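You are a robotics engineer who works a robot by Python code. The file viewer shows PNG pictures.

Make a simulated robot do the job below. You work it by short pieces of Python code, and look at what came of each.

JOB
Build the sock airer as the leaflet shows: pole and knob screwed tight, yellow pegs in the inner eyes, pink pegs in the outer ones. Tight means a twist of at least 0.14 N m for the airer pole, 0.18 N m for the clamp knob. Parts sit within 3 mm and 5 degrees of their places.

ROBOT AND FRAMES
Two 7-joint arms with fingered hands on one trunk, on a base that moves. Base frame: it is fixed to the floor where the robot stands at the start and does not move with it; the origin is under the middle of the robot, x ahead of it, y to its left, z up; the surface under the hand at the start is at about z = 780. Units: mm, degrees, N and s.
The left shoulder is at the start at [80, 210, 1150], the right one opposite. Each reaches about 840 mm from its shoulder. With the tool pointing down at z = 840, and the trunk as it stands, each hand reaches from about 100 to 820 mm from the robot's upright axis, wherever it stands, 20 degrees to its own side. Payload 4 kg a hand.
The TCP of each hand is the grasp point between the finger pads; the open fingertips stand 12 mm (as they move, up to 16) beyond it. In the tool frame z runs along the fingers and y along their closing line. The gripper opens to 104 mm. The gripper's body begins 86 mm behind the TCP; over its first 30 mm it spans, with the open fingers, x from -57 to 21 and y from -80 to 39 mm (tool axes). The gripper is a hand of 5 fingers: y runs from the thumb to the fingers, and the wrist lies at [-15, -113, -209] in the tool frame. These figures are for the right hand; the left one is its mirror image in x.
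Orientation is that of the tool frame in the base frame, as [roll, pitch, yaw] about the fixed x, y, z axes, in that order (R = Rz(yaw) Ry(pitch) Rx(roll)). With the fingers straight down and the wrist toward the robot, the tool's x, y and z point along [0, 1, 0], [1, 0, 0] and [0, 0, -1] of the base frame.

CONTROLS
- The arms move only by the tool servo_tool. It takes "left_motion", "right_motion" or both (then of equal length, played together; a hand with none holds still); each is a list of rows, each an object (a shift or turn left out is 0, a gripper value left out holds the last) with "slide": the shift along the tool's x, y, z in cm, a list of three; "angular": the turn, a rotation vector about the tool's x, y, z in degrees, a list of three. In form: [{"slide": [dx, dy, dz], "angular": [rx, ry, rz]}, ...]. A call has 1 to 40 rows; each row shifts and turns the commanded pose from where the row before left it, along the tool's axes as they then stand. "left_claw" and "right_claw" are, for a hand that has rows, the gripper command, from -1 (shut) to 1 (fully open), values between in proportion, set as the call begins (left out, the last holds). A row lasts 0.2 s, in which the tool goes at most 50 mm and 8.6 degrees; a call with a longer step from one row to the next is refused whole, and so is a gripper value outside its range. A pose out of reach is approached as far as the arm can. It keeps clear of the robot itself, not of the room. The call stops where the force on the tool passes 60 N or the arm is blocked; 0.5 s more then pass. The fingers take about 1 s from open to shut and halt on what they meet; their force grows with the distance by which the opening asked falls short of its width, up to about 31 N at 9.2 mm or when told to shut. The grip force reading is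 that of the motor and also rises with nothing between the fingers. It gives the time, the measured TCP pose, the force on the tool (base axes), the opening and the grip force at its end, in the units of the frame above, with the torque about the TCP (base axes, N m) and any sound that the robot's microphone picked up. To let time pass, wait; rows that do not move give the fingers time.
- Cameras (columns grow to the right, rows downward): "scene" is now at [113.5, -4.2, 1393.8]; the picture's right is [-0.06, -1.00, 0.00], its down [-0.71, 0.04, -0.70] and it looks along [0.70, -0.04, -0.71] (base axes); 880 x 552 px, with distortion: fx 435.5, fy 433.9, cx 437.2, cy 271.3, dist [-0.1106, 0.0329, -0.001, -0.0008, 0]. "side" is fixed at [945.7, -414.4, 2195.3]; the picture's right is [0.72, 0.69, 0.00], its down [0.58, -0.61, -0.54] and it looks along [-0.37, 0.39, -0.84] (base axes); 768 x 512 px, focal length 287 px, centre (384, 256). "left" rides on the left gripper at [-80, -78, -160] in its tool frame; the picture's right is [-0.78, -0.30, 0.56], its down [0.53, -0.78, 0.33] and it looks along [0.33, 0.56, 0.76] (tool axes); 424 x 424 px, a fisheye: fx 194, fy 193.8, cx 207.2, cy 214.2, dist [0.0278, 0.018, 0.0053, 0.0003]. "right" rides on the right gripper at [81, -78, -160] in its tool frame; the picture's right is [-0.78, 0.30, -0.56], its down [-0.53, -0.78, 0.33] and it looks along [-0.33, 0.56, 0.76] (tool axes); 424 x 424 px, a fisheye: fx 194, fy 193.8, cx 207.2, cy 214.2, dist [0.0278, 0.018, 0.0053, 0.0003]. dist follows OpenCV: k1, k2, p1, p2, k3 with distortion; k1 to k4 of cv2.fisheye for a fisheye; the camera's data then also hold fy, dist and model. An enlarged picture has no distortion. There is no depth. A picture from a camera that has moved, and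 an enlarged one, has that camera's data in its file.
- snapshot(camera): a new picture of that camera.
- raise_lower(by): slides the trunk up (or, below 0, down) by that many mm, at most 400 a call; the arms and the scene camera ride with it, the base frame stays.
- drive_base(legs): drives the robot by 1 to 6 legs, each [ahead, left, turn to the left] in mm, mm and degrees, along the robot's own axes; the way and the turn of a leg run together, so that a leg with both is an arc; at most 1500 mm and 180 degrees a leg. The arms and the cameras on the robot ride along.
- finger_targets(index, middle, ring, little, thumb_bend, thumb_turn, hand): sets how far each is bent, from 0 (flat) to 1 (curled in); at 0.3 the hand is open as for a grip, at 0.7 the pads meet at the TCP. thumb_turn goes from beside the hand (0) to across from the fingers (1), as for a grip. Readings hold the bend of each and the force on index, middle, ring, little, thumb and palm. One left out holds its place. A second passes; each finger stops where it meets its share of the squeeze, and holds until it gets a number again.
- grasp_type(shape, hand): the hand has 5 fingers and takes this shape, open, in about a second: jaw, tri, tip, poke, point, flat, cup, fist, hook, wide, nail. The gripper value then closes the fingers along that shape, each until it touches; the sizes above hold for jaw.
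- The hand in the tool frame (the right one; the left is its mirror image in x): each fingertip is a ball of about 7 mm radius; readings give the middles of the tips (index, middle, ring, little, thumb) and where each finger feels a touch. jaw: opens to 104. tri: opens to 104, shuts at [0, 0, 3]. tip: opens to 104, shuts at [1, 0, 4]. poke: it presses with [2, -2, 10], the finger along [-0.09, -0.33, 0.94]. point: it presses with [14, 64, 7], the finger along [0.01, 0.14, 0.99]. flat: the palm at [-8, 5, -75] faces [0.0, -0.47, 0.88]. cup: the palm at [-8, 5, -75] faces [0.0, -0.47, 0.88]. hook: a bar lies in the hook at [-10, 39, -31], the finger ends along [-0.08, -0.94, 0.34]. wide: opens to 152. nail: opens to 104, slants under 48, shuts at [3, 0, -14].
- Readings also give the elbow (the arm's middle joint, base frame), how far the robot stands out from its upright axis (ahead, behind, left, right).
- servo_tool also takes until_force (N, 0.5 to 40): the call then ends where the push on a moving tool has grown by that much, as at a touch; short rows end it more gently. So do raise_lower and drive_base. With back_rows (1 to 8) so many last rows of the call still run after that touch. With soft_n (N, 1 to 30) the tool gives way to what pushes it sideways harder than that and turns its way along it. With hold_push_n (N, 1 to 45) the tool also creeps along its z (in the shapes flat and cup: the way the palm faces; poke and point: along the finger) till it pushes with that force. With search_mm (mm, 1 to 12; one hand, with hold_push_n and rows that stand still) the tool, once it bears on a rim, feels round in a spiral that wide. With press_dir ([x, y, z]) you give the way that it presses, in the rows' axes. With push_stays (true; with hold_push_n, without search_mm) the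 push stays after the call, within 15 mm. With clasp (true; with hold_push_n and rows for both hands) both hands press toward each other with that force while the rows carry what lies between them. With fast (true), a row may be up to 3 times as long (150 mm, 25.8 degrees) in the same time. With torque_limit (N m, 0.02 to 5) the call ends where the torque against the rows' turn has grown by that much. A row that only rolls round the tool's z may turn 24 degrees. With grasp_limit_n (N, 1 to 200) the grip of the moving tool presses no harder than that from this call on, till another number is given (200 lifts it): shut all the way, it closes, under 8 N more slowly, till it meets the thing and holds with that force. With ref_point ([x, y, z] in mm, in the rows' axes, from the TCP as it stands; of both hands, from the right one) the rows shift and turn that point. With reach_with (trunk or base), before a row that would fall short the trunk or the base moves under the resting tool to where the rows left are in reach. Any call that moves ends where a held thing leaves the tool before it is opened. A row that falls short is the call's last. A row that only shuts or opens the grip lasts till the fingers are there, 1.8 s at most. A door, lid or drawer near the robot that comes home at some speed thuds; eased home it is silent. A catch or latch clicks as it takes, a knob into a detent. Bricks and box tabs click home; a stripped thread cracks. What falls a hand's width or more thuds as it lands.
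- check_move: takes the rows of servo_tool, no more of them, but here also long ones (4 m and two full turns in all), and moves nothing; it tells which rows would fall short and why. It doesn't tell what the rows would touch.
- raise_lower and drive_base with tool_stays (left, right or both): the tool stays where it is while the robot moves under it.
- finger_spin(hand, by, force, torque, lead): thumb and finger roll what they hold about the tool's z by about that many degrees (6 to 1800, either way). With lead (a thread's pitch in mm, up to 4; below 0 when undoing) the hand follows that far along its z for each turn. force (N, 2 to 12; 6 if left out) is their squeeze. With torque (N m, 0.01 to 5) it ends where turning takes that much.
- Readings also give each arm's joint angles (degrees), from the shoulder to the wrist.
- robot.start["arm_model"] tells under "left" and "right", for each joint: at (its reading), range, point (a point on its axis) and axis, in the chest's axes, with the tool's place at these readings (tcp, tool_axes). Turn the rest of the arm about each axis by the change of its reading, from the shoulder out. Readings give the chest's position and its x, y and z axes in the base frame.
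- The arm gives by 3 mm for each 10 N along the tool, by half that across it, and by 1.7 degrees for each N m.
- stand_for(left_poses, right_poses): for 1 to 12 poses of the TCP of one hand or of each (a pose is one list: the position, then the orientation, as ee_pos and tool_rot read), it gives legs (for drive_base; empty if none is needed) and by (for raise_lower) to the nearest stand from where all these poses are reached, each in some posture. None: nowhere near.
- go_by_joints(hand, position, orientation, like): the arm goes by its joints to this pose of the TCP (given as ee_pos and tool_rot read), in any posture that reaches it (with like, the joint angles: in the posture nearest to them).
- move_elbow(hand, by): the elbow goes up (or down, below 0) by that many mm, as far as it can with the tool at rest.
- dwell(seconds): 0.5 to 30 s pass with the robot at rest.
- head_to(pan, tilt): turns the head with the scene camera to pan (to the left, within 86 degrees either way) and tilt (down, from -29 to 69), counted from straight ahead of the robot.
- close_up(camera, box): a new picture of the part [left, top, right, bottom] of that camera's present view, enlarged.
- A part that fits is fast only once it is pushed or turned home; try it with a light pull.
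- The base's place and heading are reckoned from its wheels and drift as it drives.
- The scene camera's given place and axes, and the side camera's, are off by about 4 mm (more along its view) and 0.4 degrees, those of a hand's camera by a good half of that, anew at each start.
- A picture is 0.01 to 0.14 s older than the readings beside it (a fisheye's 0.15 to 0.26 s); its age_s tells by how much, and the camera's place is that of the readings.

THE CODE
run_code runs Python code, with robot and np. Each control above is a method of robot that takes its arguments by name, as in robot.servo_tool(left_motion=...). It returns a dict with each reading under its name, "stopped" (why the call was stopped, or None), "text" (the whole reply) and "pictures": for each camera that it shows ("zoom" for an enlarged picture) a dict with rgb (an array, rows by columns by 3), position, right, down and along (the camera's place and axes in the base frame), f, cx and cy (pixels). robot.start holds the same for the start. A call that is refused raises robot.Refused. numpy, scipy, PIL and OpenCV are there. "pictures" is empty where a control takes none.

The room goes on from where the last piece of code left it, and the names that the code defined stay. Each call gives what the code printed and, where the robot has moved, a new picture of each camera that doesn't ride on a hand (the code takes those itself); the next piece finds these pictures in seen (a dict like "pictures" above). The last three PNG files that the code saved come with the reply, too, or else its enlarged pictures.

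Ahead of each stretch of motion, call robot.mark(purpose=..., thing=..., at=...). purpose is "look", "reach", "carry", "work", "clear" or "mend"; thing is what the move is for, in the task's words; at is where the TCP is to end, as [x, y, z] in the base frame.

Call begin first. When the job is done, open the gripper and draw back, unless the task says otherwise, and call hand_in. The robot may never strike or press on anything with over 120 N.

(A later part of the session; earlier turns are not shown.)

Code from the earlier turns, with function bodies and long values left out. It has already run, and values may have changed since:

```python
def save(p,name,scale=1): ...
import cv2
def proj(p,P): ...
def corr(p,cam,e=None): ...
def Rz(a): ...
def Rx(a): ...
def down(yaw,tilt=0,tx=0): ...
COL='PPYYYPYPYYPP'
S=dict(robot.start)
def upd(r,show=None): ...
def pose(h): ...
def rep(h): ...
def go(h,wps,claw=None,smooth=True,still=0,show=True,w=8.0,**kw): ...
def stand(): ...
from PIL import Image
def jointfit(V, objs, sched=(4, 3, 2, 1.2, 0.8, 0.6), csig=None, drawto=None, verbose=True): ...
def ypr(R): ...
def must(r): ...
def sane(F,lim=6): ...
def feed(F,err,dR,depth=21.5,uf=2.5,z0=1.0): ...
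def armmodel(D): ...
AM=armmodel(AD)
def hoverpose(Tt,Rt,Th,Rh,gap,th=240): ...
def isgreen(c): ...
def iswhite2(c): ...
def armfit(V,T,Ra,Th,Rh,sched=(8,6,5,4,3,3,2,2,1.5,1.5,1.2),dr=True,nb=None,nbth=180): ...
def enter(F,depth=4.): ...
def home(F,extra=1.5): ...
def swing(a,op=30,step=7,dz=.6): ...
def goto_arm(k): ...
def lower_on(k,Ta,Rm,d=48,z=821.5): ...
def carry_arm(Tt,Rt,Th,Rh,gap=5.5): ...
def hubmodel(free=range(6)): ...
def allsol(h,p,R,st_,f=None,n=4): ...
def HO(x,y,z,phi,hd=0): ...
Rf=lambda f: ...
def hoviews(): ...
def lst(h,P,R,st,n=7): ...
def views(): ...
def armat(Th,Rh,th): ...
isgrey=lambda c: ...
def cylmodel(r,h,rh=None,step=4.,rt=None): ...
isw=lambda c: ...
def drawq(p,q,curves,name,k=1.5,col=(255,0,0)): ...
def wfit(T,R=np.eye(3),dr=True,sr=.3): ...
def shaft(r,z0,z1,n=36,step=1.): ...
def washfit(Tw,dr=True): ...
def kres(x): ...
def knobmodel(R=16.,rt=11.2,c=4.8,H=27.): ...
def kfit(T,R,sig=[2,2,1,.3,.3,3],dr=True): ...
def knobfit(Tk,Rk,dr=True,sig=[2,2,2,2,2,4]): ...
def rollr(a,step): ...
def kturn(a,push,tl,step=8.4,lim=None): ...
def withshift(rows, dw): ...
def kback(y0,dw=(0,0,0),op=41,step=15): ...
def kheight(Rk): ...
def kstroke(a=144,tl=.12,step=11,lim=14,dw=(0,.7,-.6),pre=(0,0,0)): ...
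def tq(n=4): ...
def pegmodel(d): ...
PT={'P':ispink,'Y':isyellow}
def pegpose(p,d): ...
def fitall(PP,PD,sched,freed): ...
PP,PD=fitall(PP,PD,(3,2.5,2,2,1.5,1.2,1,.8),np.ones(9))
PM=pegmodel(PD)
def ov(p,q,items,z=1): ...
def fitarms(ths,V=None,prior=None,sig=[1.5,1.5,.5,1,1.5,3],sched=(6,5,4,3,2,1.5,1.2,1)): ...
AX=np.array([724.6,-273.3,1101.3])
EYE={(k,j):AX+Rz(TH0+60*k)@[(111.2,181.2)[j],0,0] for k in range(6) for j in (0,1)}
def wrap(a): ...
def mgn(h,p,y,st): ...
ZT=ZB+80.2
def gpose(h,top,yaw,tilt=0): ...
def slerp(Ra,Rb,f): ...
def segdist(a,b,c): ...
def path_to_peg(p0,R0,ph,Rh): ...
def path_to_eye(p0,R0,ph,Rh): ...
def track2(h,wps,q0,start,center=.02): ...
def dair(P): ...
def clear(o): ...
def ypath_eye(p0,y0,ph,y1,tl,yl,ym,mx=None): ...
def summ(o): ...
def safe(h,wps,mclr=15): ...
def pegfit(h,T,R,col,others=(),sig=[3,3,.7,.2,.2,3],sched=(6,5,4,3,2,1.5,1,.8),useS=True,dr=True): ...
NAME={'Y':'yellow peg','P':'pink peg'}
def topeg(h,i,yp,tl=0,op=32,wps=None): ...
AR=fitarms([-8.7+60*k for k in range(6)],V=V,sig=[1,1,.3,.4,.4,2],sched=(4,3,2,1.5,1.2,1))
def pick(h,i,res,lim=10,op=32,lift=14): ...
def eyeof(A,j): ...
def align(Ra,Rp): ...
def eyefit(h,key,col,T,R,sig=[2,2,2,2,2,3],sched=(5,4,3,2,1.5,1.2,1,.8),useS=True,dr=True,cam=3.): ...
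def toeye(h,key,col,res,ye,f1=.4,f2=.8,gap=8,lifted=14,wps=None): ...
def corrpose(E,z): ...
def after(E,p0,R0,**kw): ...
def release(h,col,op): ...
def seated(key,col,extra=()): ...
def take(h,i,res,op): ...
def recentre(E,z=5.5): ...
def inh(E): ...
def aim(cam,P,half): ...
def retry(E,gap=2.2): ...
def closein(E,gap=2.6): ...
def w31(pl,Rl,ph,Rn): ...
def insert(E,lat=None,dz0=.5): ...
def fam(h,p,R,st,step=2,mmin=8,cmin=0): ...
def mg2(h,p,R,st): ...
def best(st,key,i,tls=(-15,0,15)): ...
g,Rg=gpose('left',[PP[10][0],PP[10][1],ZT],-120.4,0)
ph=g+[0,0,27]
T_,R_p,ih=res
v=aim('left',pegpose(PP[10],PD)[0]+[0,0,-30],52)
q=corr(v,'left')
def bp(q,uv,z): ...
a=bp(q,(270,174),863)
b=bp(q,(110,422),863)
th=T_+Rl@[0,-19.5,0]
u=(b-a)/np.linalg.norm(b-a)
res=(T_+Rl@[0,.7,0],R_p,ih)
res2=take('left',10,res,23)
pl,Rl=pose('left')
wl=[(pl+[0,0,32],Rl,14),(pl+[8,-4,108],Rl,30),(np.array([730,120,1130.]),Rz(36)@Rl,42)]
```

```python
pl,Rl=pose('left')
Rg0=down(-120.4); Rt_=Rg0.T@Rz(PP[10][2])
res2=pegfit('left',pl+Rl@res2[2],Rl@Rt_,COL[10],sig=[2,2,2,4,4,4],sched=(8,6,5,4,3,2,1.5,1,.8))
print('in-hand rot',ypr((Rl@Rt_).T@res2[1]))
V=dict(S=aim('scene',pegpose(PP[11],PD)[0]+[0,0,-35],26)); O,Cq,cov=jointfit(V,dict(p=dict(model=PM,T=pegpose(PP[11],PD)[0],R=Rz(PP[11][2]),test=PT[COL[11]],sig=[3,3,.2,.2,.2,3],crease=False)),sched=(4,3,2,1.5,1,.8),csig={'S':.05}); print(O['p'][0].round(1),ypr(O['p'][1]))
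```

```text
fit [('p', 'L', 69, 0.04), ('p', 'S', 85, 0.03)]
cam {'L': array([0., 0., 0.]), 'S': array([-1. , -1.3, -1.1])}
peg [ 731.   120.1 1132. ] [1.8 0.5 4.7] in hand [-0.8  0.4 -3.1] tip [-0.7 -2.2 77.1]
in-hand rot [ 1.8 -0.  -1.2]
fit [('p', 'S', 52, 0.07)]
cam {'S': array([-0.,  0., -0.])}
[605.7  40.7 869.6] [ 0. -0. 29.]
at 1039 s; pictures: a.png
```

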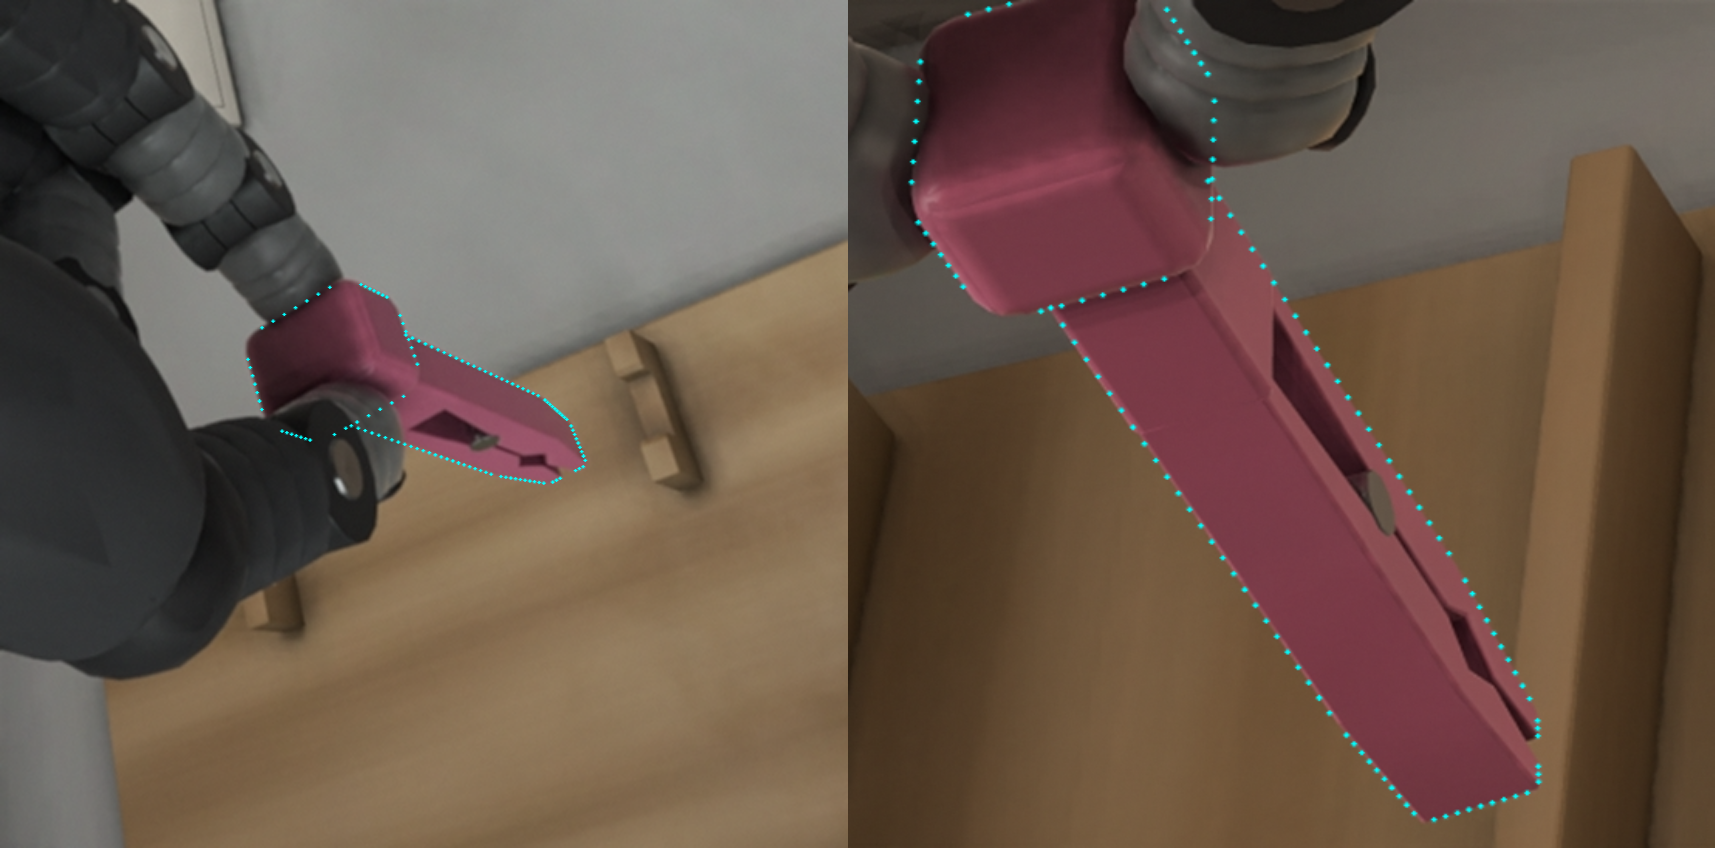

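```python
pl,Rl=pose('left'); IH=res2[2].copy(); RT=Rl.T@res2[1]
r=upd(robot.raise_lower(by=88,tool_stays='right')); print(r['stopped']); rep('both'); print(S['right_elbow'],S['left_elbow'])
if r['stopped'] is None and S['right_elbow'][1]>-500:
    r=upd(robot.drive_base(legs=[[0,0,-20]],tool_stays='right')); print(r['stopped']); rep('both'); print(S['right_elbow'],S['left_elbow'],stand(),S['left_finger forces'])
```

```text
None
left p [732.7, 120.1, 1218.2] r [-180.0, 0.2, 5.9] F [-0.3, -0.3, 0.8] T [-0.01, 0.0, -0.01] open 12.6 g 10.2 q [72.1, 85.4, -61.8, 95.2, 114.2, -91.5, -40.4] cz 1317.2
right p [562.6, -143.7, 895.0] r [164.9, -0.2, 89.6] F [0.6, -0.4, -0.1] T [0.0, 0.01, -0.02] open 23.9 g 0.0 q [38.5, 48.2, -141.2, 113.9, -24.1, -80.9, 102.5] cz 1317.2
[407.2, -453.2, 1129.2] [534.3, 406.1, 1282.0]
None
left p [756.2, -48.7, 1217.3] r [180.0, 0.3, -13.7] F [-0.7, 0.4, 0.2] T [0.01, -0.02, 0.0] open 12.6 g 10.3 q [72.0, 85.5, -61.7, 95.1, 114.3, -91.6, -40.3] cz 1315.9
right p [563.0, -142.3, 894.5] r [165.0, -0.2, 89.9] F [-0.1, 0.4, -0.1] T [0.0, 0.0, -0.01] open 23.9 g 0.0 q [20.4, 45.2, -125.2, 105.7, -17.4, -68.2, 88.3] cz 1315.9
[313.9, -441.3, 1110.4] [670.6, 288.7, 1281.6] (256.5, -34.7, -34.5, 1315.9) [8.8, 0.1, 0.1, 0.0, 8.8, 0.0]
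at 1044 s; pictures: scene, side
```

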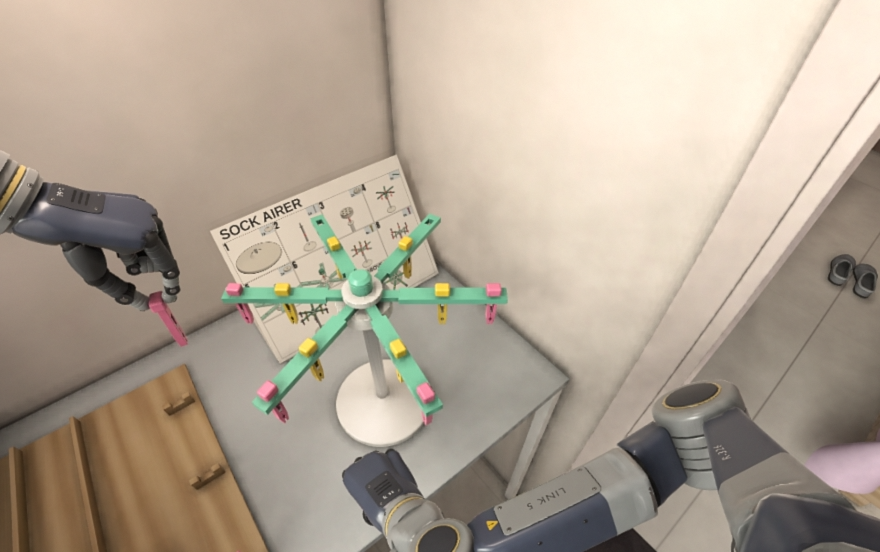

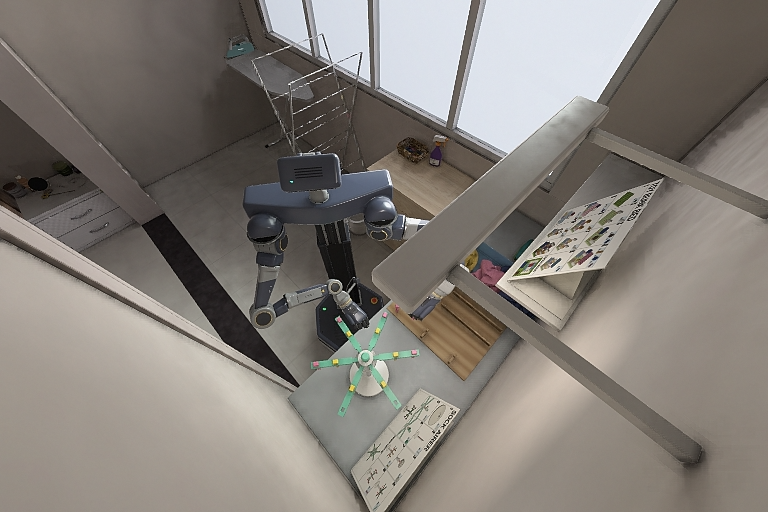

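```python
AR_old={k:(AR[k][0].copy(),AR[k][1].copy()) for k in range(6)}; EYE_old=dict(EYE)
c=np.array([AX[0],AX[1],1100.])
V=dict(S=aim('scene',c+[-40,70,0],90),S2=aim('scene',c+[-40,-90,0],90),S3=aim('scene',c+[100,-50,0],70))
objs={k:dict(model=AM,T=AR[k][0],R=AR[k][1],test=isgreen,sig=[4,4,.3,.2,.2,1.5]) for k in range(6)}
O,Cq,cov=jointfit(V,objs,sched=(9,8,6,5,4,3,2,1.5,1.2,1),csig=dict(S=.1),verbose=True,drawto={'S':('a.png',1.2),'S3':('b.png',1.2)})
for k in range(6): print(k,[(eyeof(O[k],j)-eyeof(AR_old[k],j)).round(1).tolist() for j in (0,1)])
```

```text
fit [(0, 'S', 48, 0.08), (0, 'S2', 88, 0.06), (0, 'S3', 132, 0.06), (1, 'S', 150, 0.11), (1, 'S2', 74, 0.11), (1, 'S3', 122, 0.1), (2, 'S', 125, 0.07), (2, 'S2', 73, 0.09), (2, 'S3', 9, 0.14), (3, 'S', 123, 0.09), (3, 'S2', 83, 0.08), (3, 'S3', 10, 0.07), (4, 'S', 102, 0.13), (4, 'S2', 153, 0.12), (4, 'S3', 110, 0.12), (5, 'S', 60, 0.06), (5, 'S2', 138, 0.07), (5, 'S3', 141, 0.07)]
cam {'S': array([ 0., -0.,  0.]), 'S2': array([-0., -0., -0.]), 'S3': array([ 0.,  0., -0.])}
0 [[0.9, 5.5, 0.0], [1.0, 6.0, 0.1]]
1 [[1.1, 4.7, -0.0], [0.8, 5.0, -0.0]]
2 [[1.3, 3.9, 0.0], [0.8, 3.7, 0.1]]
3 [[2.4, 3.7, 0.0], [2.3, 3.0, 0.1]]
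4 [[2.9, 5.1, 0.1], [3.3, 4.9, 0.2]]
5 [[2.3, 5.8, -0.1], [2.8, 6.0, -0.1]]
at 1044 s; pictures: a.png, b.png
```

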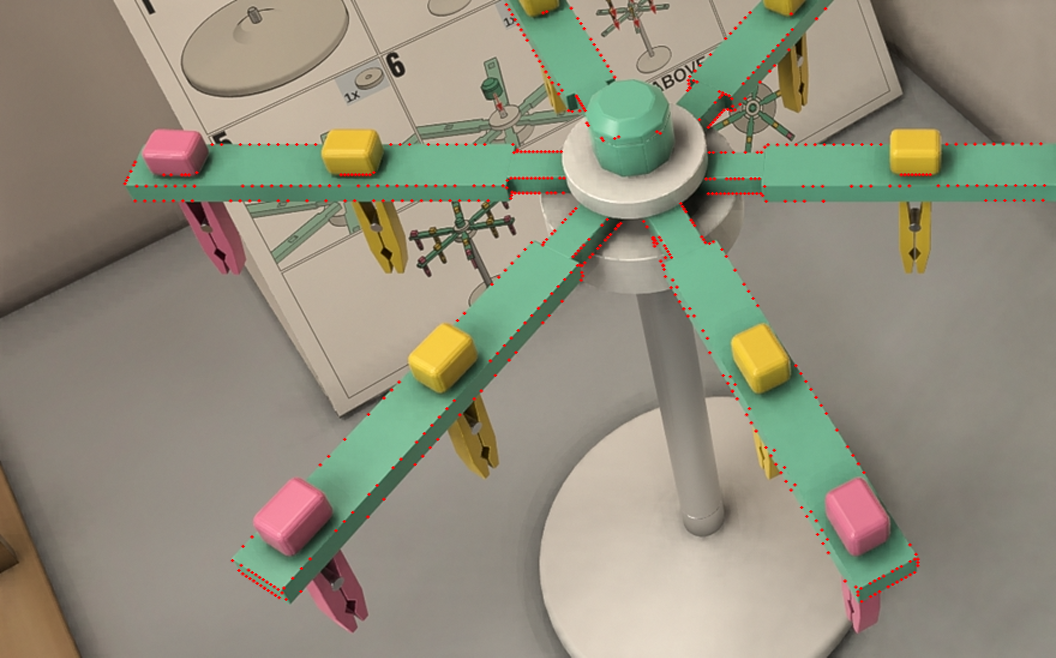

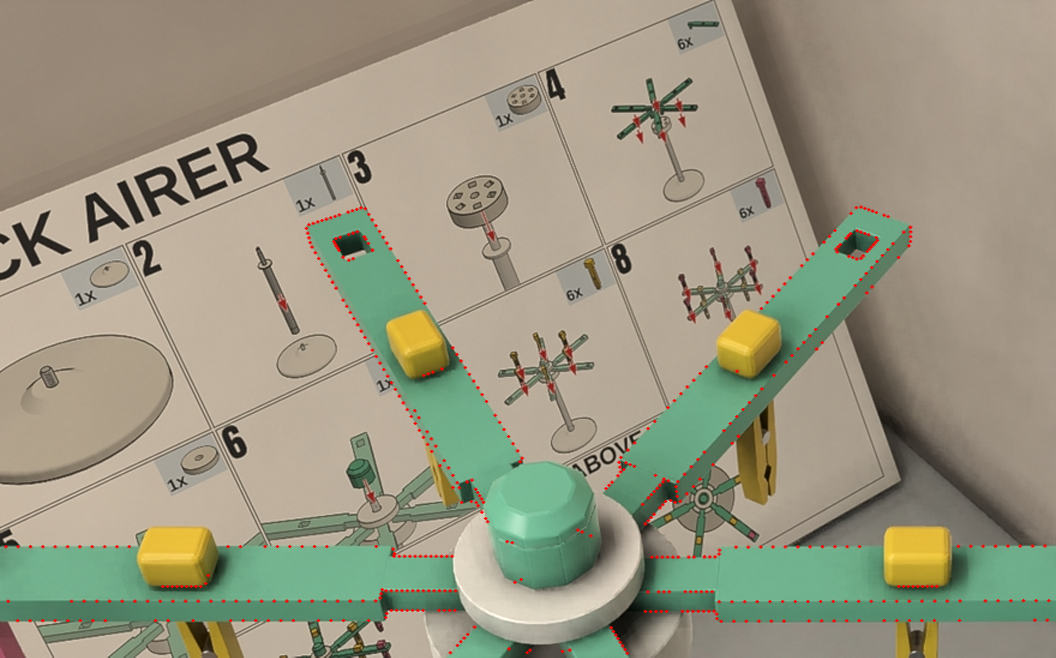

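```python
A0=np.array([eyeof(AR_old[k],j)[:2] for k in range(6) for j in (0,1)]); A1=np.array([eyeof(O[k],j)[:2] for k in range(6) for j in (0,1)])
a0=A0-A0.mean(0); a1=A1-A1.mean(0); dth=np.degrees(np.arctan2((a0[:,0]*a1[:,1]-a0[:,1]*a1[:,0]).sum(),(a0*a1).sum())); R2=Rz(dth)[:2,:2]; tr=lambda P:A1.mean(0)+R2@(np.array(P[:2])-A0.mean(0))
print(dth, tr([256.3,-34.9]))
for k in range(6):
    AR[k]=O[k]
    for j in (0,1): EYE[(k,j)]=eyeof(O[k],j)
AX=np.array([*tr(AX),*AX[2:]]); PP[11]=np.array([*tr(PP[11]),PP[11][2]+dth]); print(AX,PP[11])
pl,Rl=pose('left'); res2=(pl+Rl@IH,Rl@RT,IH)
def w01(pl,Rl,ph,Rn):
    u=(pl-ph)*[1,1,0]; u/=np.linalg.norm(u)
    return [(np.array([ph[0],ph[1],1212])+u*28,Rn,40),(ph+[0,0,12],Rn,20),(ph,Rn,7)]
E0=toeye('left',(0,1),COL[10],res2,-99,lifted=0,gap=9,wps=w01)
E1=closein(E0)
```

```text
0.3911581976348066 [256.5 -33.3]
[ 726.4 -268.5 1101.3] [605.3  44.8  29.4]
sim n14 m22 e0 clr130 q[16, 87, -45, 30, 80, -85, -53] elb[728, 14, 1287]
left p [906.3, -294.8, 1188.3] r [178.4, -0.1, -7.2] F [-0.9, 0.2, -0.3] T [0.02, 0.02, 0.0] open 12.5 g 10.1 q [20.8, 93.0, -69.6, 31.5, 104.4, -78.9, -52.7] cz 1315.1
elbow [736.3, 40.2, 1321.6] [9.1, 0.0, 0.1, 0.1, 9.2, 0.1]
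fit [('p', 'L', 56, 0.06), ('p', 'L2', 66, 0.07), ('p', 'S', 83, 0.1), ('p', 'S2', 48, 0.05), ('a', 'L', 44, 0.08), ('a', 'L2', 66, 0.06), ('a', 'S', 60, 0.05), ('a', 'S2', 68, 0.06)]
cam {'L': array([-1. ,  1.7,  1.5]), 'L2': array([-0.8,  1.4,  0.7]), 'S': array([-0.2, -0. , -0.1]), 'S2': array([-0.1, -0.1, -0.1])}
tip-eye (long,short,up) [ 0.3  2.3 11.4] at eye level [0.3 2.3] peg rel [ 0.9 -0.1  0.6] head gap 77.6 sd [0.5 0.4 0.5]
fit [('p', 'L', 65, 0.06), ('p', 'L2', 77, 0.05), ('p', 'S', 80, 0.09), ('p', 'S2', 54, 0.03), ('a', 'L', 47, 0.1), ('a', 'L2', 62, 0.06), ('a', 'S', 52, 0.06), ('a', 'S2', 64, 0.06)]
cam {'L': array([-1. ,  1. ,  0.4]), 'L2': array([-1. ,  0.9,  0.4]), 'S': array([-0.1,  0. , -0. ]), 'S2': array([-0. , -0.1,  0. ])}
tip-eye (long,short,up) [-1.  -0.6  3.2] at eye level [-1.  -0.6] peg rel [ 1.  -0.1  0.2] head gap 69.4 sd [0.5 0.4 0.5]
at 1050 s; pictures: scene, side, a.png
```

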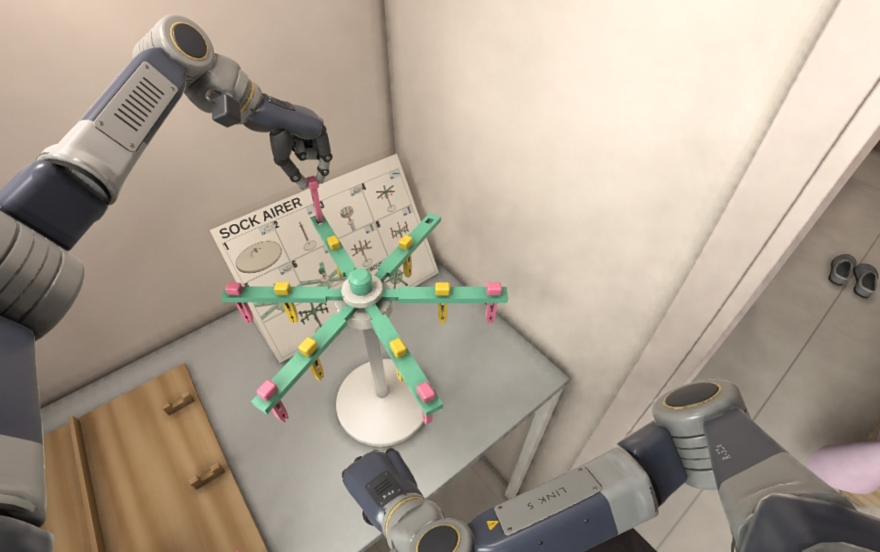

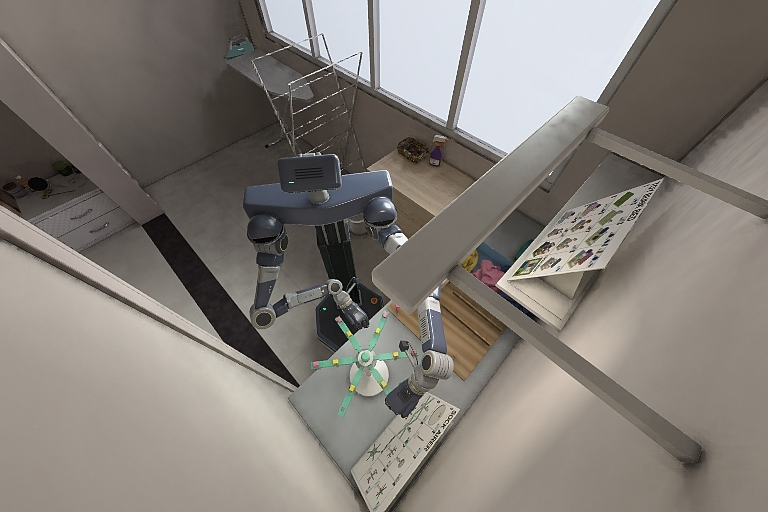

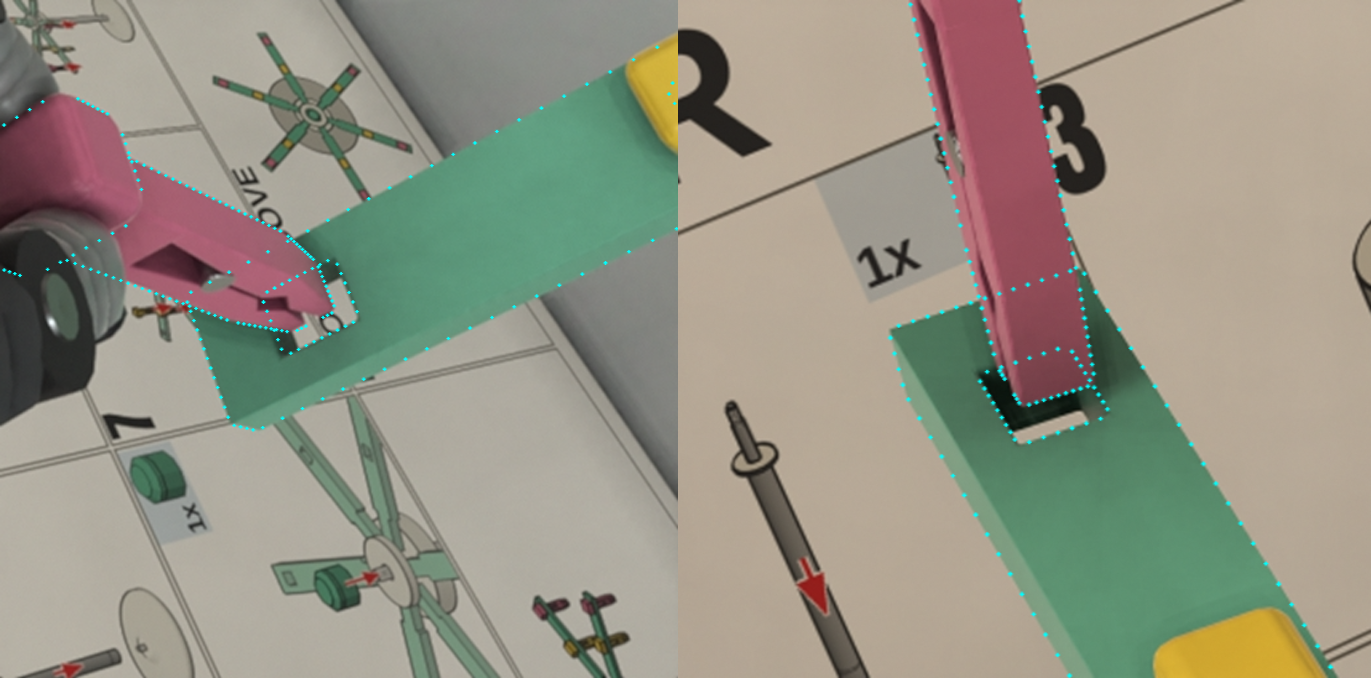

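```python
E2=insert(E1); print(S['left_elbow'])
```

```text
left p [906.1, -295.4, 1109.9] r [177.2, -0.1, -7.2] F [-0.1, 0.2, 1.2] T [0.0, -0.01, 0.0] open 12.5 g 10.4 q [22.4, 83.7, -70.1, 34.5, 102.2, -71.9, -56.3] cz 1317.3
[9.3, 0.0, 0.1, 0.0, 9.3, 0.0] [[-0.7, 7.7, 4.5], None, None, None, [-0.1, -6.9, 2.4]] []
fit [('p', 'L', 45, 0.08), ('p', 'L2', 59, 0.06), ('p', 'S', 36, 0.07), ('p', 'S2', 26, 0.06), ('a', 'L', 38, 0.05), ('a', 'L2', 35, 0.06), ('a', 'S', 54, 0.03), ('a', 'S2', 22, 0.02)]
cam {'L': array([ 0. , -0.4,  0.5]), 'L2': array([ 0.1, -0.5,  0.4]), 'S': array([0.1, 0.1, 0.1]), 'S2': array([0.1, 0.1, 0.1])}
tip-eye (long,short,up) [  0.3  -0.9 -66.3] at eye level [ 0.5 -0.5] peg rel [-0.4  0.2 -0.4] head gap -0.2 sd [0.6 0.4 0.5]
[736.0, 46.6, 1276.7]
at 1055 s; pictures: scene, side, a.png
```

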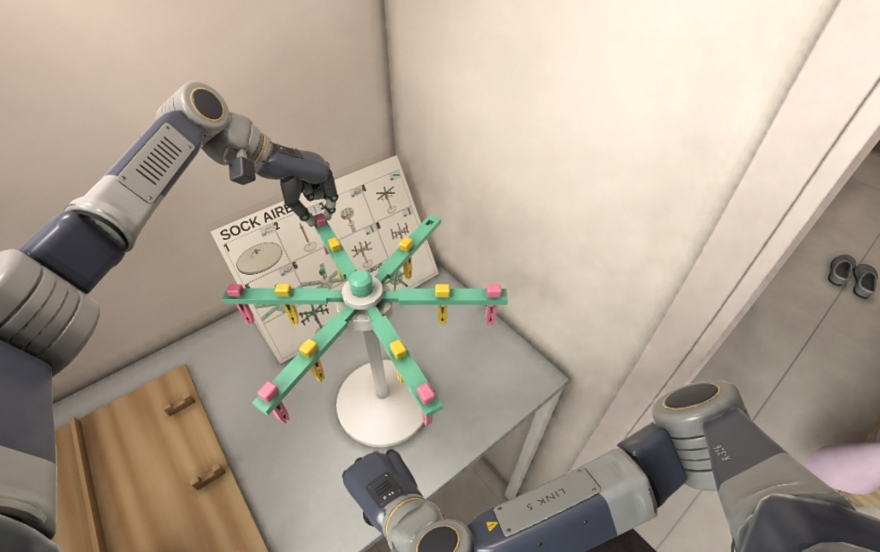

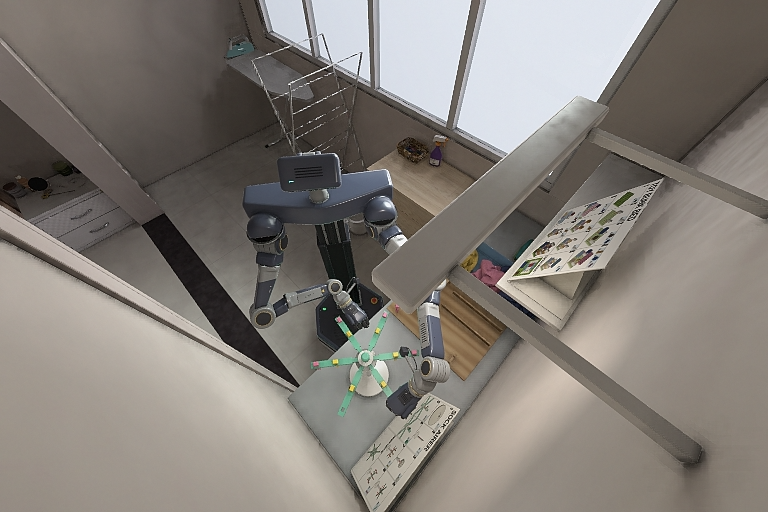

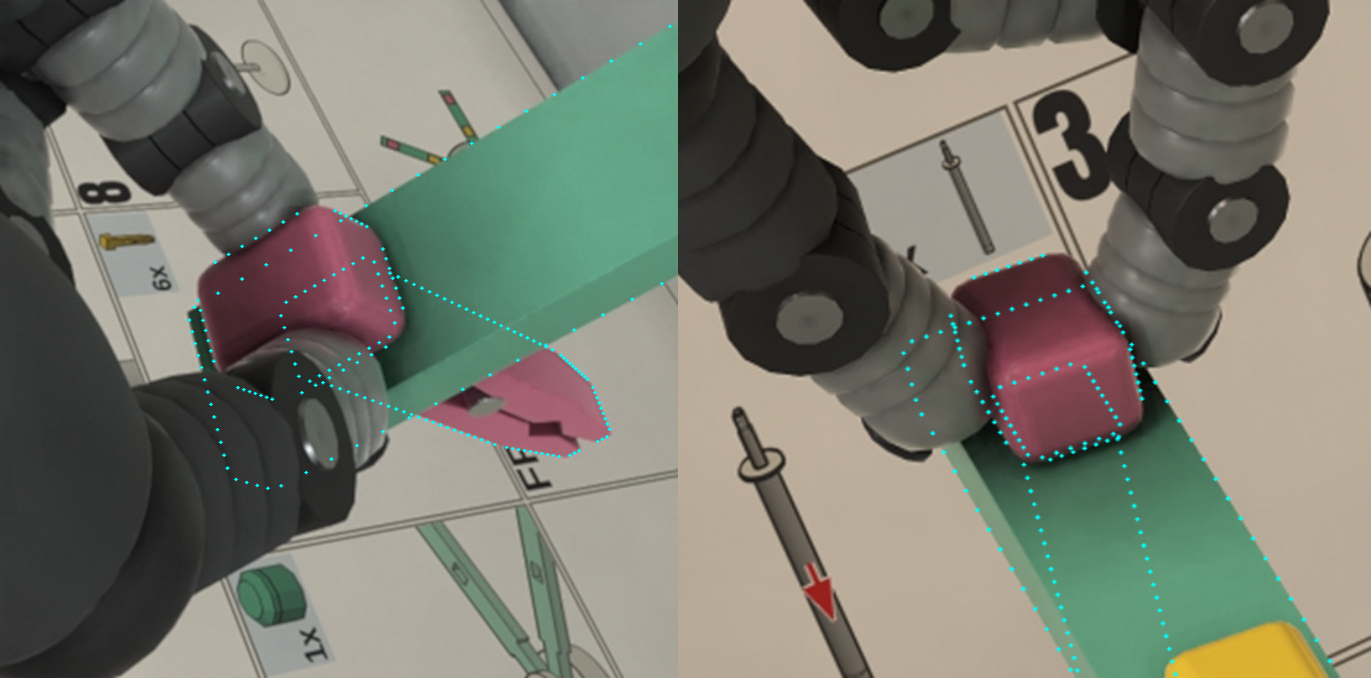

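```python
print('scene px',proj(corr(seen['scene'],'scene'),np.array([[PP[11][0],PP[11][1],835.]])))
pegfit_0=pegfit
def pegfit(h,T,R,col,**kw):
    if T[2]<1000: kw['useS']=False
    return pegfit_0(h,T,R,col,**kw)
release('left',COL[10],25)
pl,Rl=pose('left'); yp=PP[11][2]-180; g,Rg=gpose('left',[PP[11][0],PP[11][1],ZT],yp,0); ph=g+[0,0,27]
wl=[(pl+[-11,22,17],Rl,25),(np.array([755,40,1145.]),slerp(Rl,Rg,.65),45),(ph+[20,22,80],Rg,45),(ph+[0,0,22],Rg,28),(ph,Rg,12)]
res=topeg('left',11,yp,tl=0,op=30,wps=wl)
_=seated((0,1),COL[10])
```

```text
scene px [[247.8 563. ]]
sim n23 m9 e0 clr104 q[91, 67, -122, 103, 97, -73, -105] elb[581, 336, 1209]
left p [604.8, 44.0, 895.3] r [179.9, 0.0, -60.5] F [0.3, -0.3, 0.6] T [0.0, -0.01, 0.0] open 29.4 g 0.0 q [98.9, 54.9, -113.9, 103.2, 86.2, -87.0, -104.5] cz 1317.2
elbow [534.1, 323.8, 1148.7] [[0.6, 23.0, 4.5], [7.7, -3.9, -47.3], [24.5, -7.0, -54.7], [35.9, -8.0, -62.7], [0.9, -22.2, 2.6]]
fit [('p', 'L', 57, 0.06)]
cam {'L': array([-0.,  0.,  0.])}
peg [606.5  44.5 869.4] [-0.   0.  29.7] in hand [ 0.4 -1.8 25.9] tip [  0.4  -1.9 106.1]
seated (0, 1) [-0.3  0.1  0.3] [ 0.4 -0.3 -0.2] eye moved [-0.4 -0.6 -0.2]
at 1063 s; pictures: scene, side, a.png
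```

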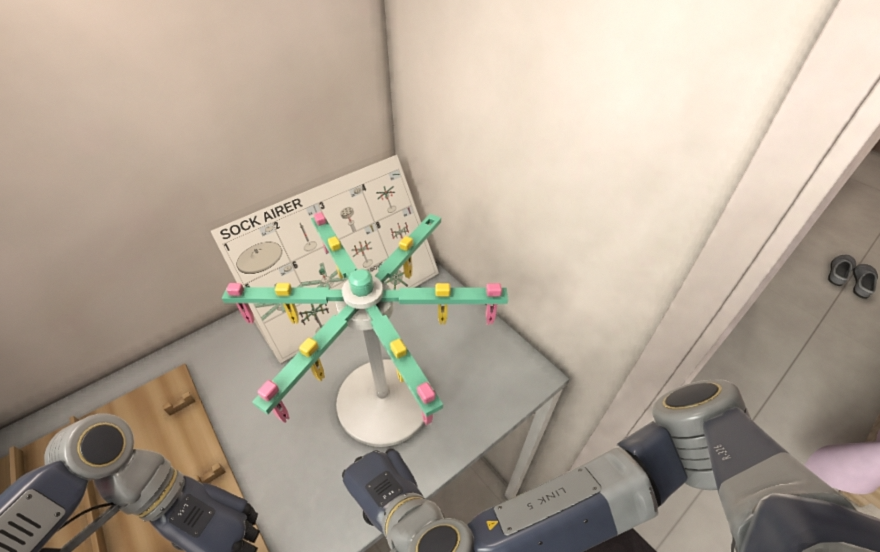

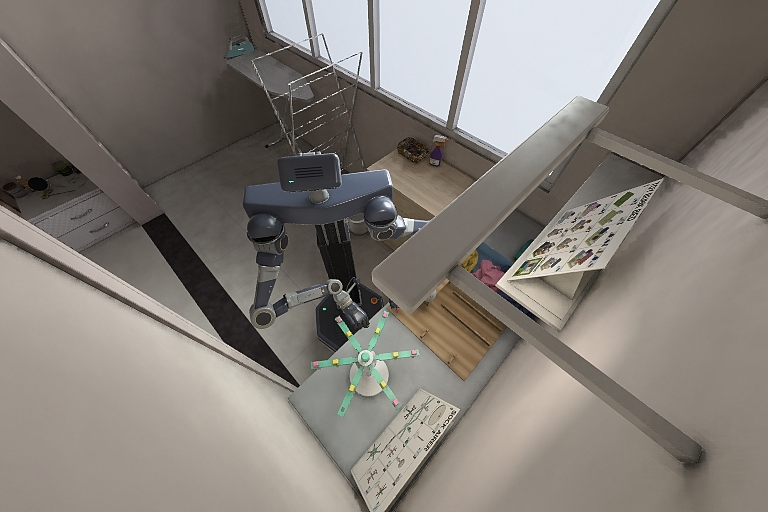

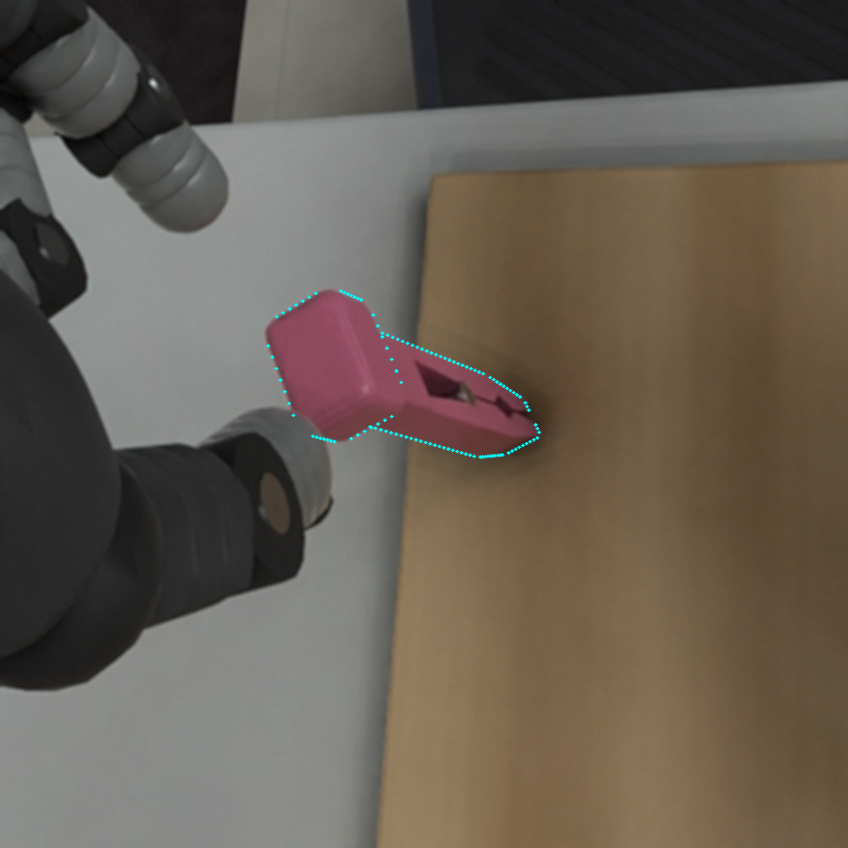

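```python
res2=take('left',11,res,30)
def w51(pl,Rl,ph,Rn):
    m=np.array([738,15,1222.]); top=pl+[10,4,108]; u=(m-ph)*[1,1,0]; u/=np.linalg.norm(u)
    return [(pl+[0,0,32],Rl,14),(top,Rl,30),(np.array([690,45,1100.]),slerp(Rl,Rn,.4),42),(m,slerp(Rl,Rn,.75),42),(np.array([ph[0],ph[1],1226])+u*28,Rn,42),(ph+[0,0,12],Rn,20),(ph,Rn,7)]
E0=toeye('left',(5,1),COL[11],res2,-69,lifted=0,gap=9,wps=w51)
E1=closein(E0)
```

```text
move [  1.1  -0.4 -27.7] 0.2
grip 16.3 [7.7, 0.0, 0.1, 0.0, 7.7, 0.0] [[-1.9, 6.9, 2.9], None, None, None, [-0.1, -12.6, 2.4]]
fit [('p', 'L', 46, 0.04)]
cam {'L': array([-0.,  0., -0.])}
peg [608.5  43.9 869.4] [ 0.8  0.4 29.7] in hand [ 0.3 -2.   0.6] tip [-0.8 -1.6 80.8]
Traceback (most recent call last):
  File "code292", line 1, in <module>
    res2=take('left',11,res,30)
  File "code235", line 6, in take
    if R_[2,2]<np.cos(np.radians(5)) or top[2]<3.3 or abs((Rl.T@(res2[0]-R_[:,2]*5.5-pl))[0])>3.5: raise Halt('peg sits badly')
                                                                                                   ^^^^^^^^^^^^^^^^^^^^^^^^^^^^
Halt: peg sits badly
at 1066 s; pictures: scene, side, a.png
```

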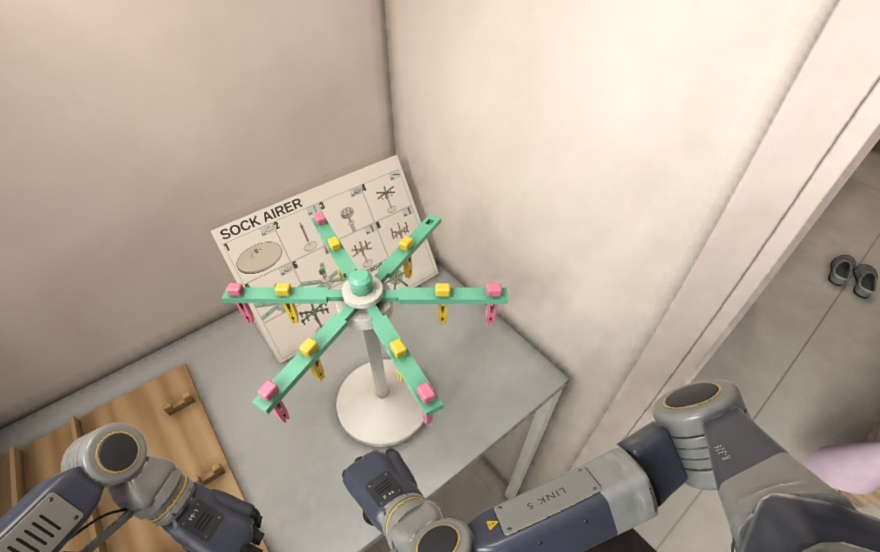

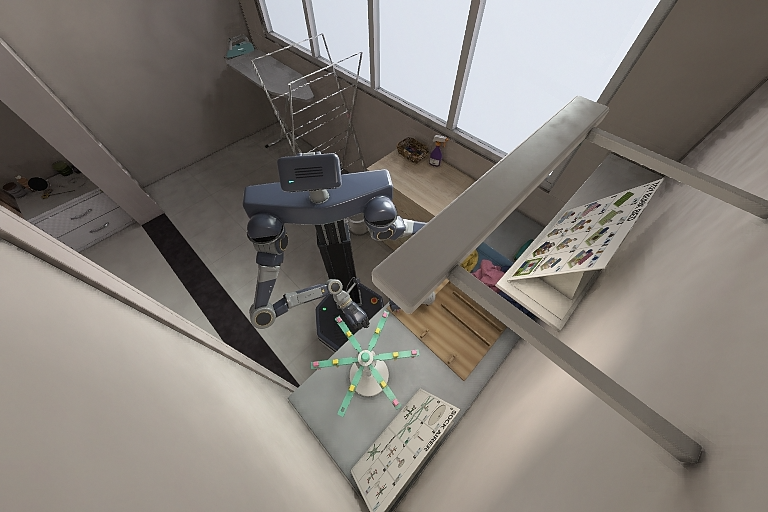

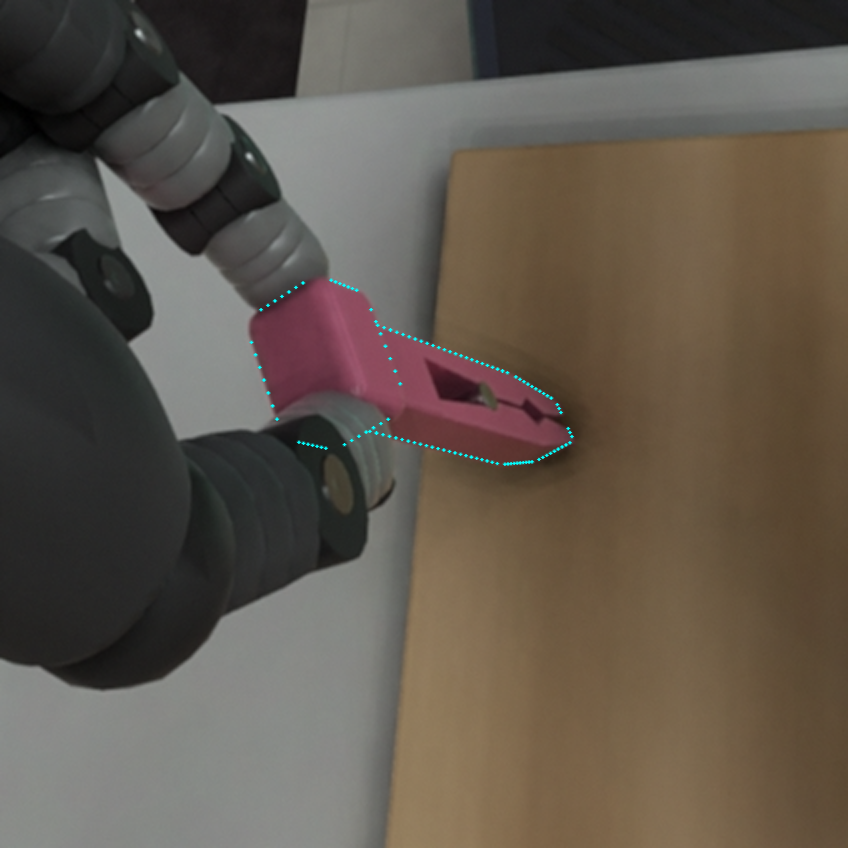

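```python
rep('left'); print(S['left_fingertips'],S['left_touch'],S['left_finger forces'])
pl,Rl=pose('left')
a=aim('left',pl+[0,0,-4],26); ims=[cv2.resize(a['rgb'],(640,640),interpolation=cv2.INTER_CUBIC)]
for cam in ('right','scene'):
    try:
        b=aim(cam,pl+[0,0,-4],26); ims.append(cv2.resize(b['rgb'],None,fx=640/b['rgb'].shape[0],fy=640/b['rgb'].shape[0],interpolation=cv2.INTER_CUBIC))
    except Exception as e: print(cam,e)
Image.fromarray(np.concatenate(ims,1)).save('a.png')
save(robot.snapshot(camera='right')['pictures']['right'],'b.png',1.6)
```

```text
left p [606.6, 43.2, 870.0] r [179.9, 0.0, -60.5] F [0.2, -0.1, 0.7] T [-0.01, -0.01, -0.02] open 16.3 g 10.0 q [98.4, 52.6, -116.1, 98.7, 84.0, -84.6, -107.5] cz 1317.2
[[-0.7, 10.6, 3.6], [8.4, -3.7, -51.4], [25.2, -7.0, -58.9], [35.7, -8.2, -65.3], [-0.5, -15.1, 2.4]] [[-1.9, 6.9, 2.9], None, None, None, [-0.1, -12.6, 2.4]] [7.7, 0.0, 0.1, 0.0, 7.7, 0.0]
at 1066 s; pictures: b.png
```

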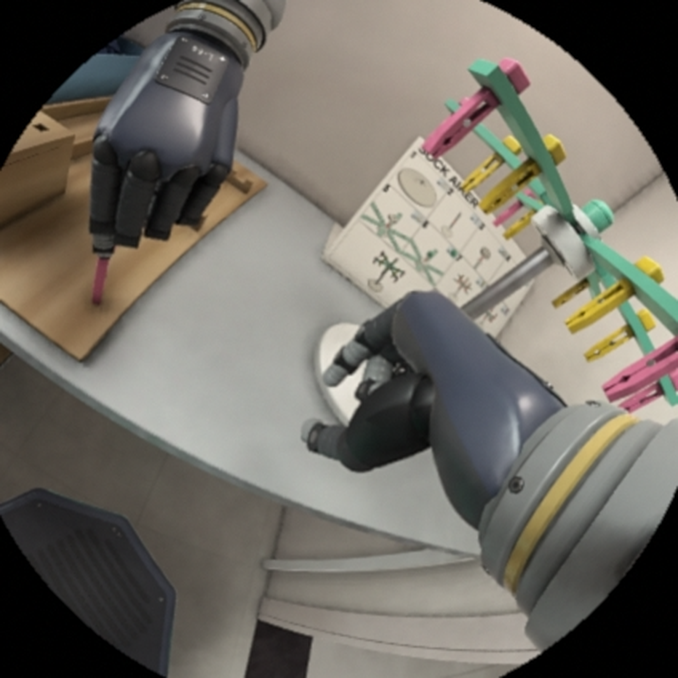

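```python
print([i.shape for i in ims]); Image.fromarray(np.concatenate(ims,1)).save('c.png')
```

```text
[(640, 640, 3), (640, 640, 3), (640, 1028, 3)]
at 1066 s; pictures: none, as the robot has not moved
```

```python
a=aim('left',pl+[0,0,-4],26); b=aim('right',pl+[0,0,-10],30)
im=np.concatenate([cv2.resize(x['rgb'],(700,700),interpolation=cv2.INTER_CUBIC) for x in (a,b)],1)
Image.fromarray(im).save('d.png')
```

```text
at 1066 s; pictures: d.png
```

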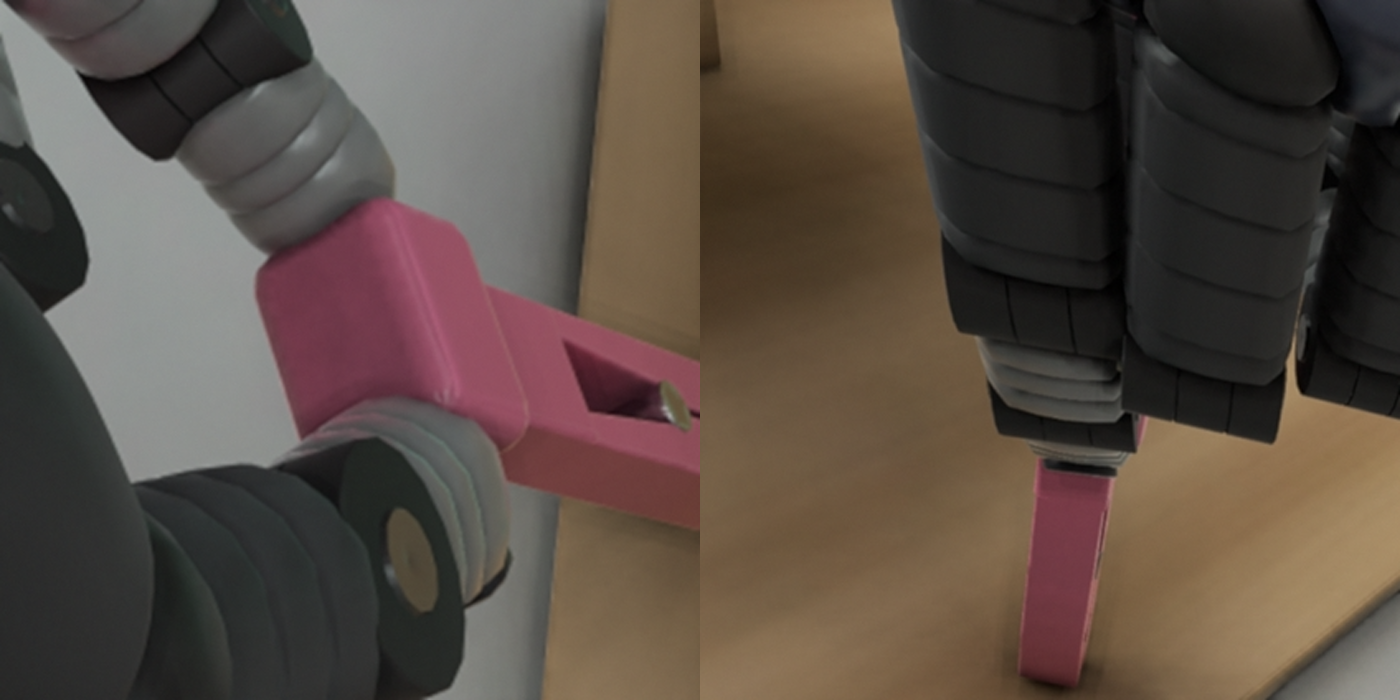

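```python
print('mean force',S['left_mean force'])
pl,Rl=pose('left'); r0=pegfit('left',np.array([608.5,43.9,869.4]),Rz(29.7),COL[11],sig=[2,2,.3,1,1,3],sched=(3,2,1.5,1,.8),dr=False)
robot.mark(purpose='carry',thing=NAME[COL[11]],at=[792,-436,1113])
r=must(go('left',[(pl+[0,0,6],Rl,3)],claw=-1,smooth=False,still=1)); print(r.get('left_touch'),S['left_finger forces'])
p1,R1=pose('left'); r1=pegfit('left',p1+R1@r0[2],R1@Rl.T@r0[1],COL[11],sig=[.5,.5,2,1,1,3],sched=(4,3,2,1.5,1,.8),dr=False)
a2=aim('left',p1+[0,0,-4],26); im=np.concatenate([cv2.resize(x['rgb'],(700,700),interpolation=cv2.INTER_CUBIC) for x in (a,a2)],1); Image.fromarray(im).save('d.png')
```

```text
mean force [-0.14, 0.06, 0.17]
fit [('p', 'L', 47, 0.03)]
cam {'L': array([-0., -0., -0.])}
peg [608.5  44.  869.4] [ 0.8  0.3 29.1] in hand [ 0.3 -2.   0.6] tip [-0.8 -1.7 80.8]
left p [606.5, 44.1, 873.9] r [179.9, -0.1, -60.5] F [-0.4, 0.0, 0.5] T [0.0, 0.02, -0.01] open 14.9 g 9.7 q [98.6, 53.0, -115.7, 99.6, 84.3, -85.1, -106.9] cz 1317.2
[[-0.5, 6.8, 3.5], None, None, None, [0.5, -12.5, 1.5]] [8.0, 0.0, 0.0, 0.0, 7.9, 0.0]
fit [('p', 'L', 44, 0.05)]
cam {'L': array([ 0., -0., -0.])}
peg [608.2  45.  873.4] [ 1.  -0.2 28.6] in hand [ 0.  -1.9  0.5] tip [-1.5 -2.4 80.6]
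at 1067 s; pictures: scene, side, d.png
```

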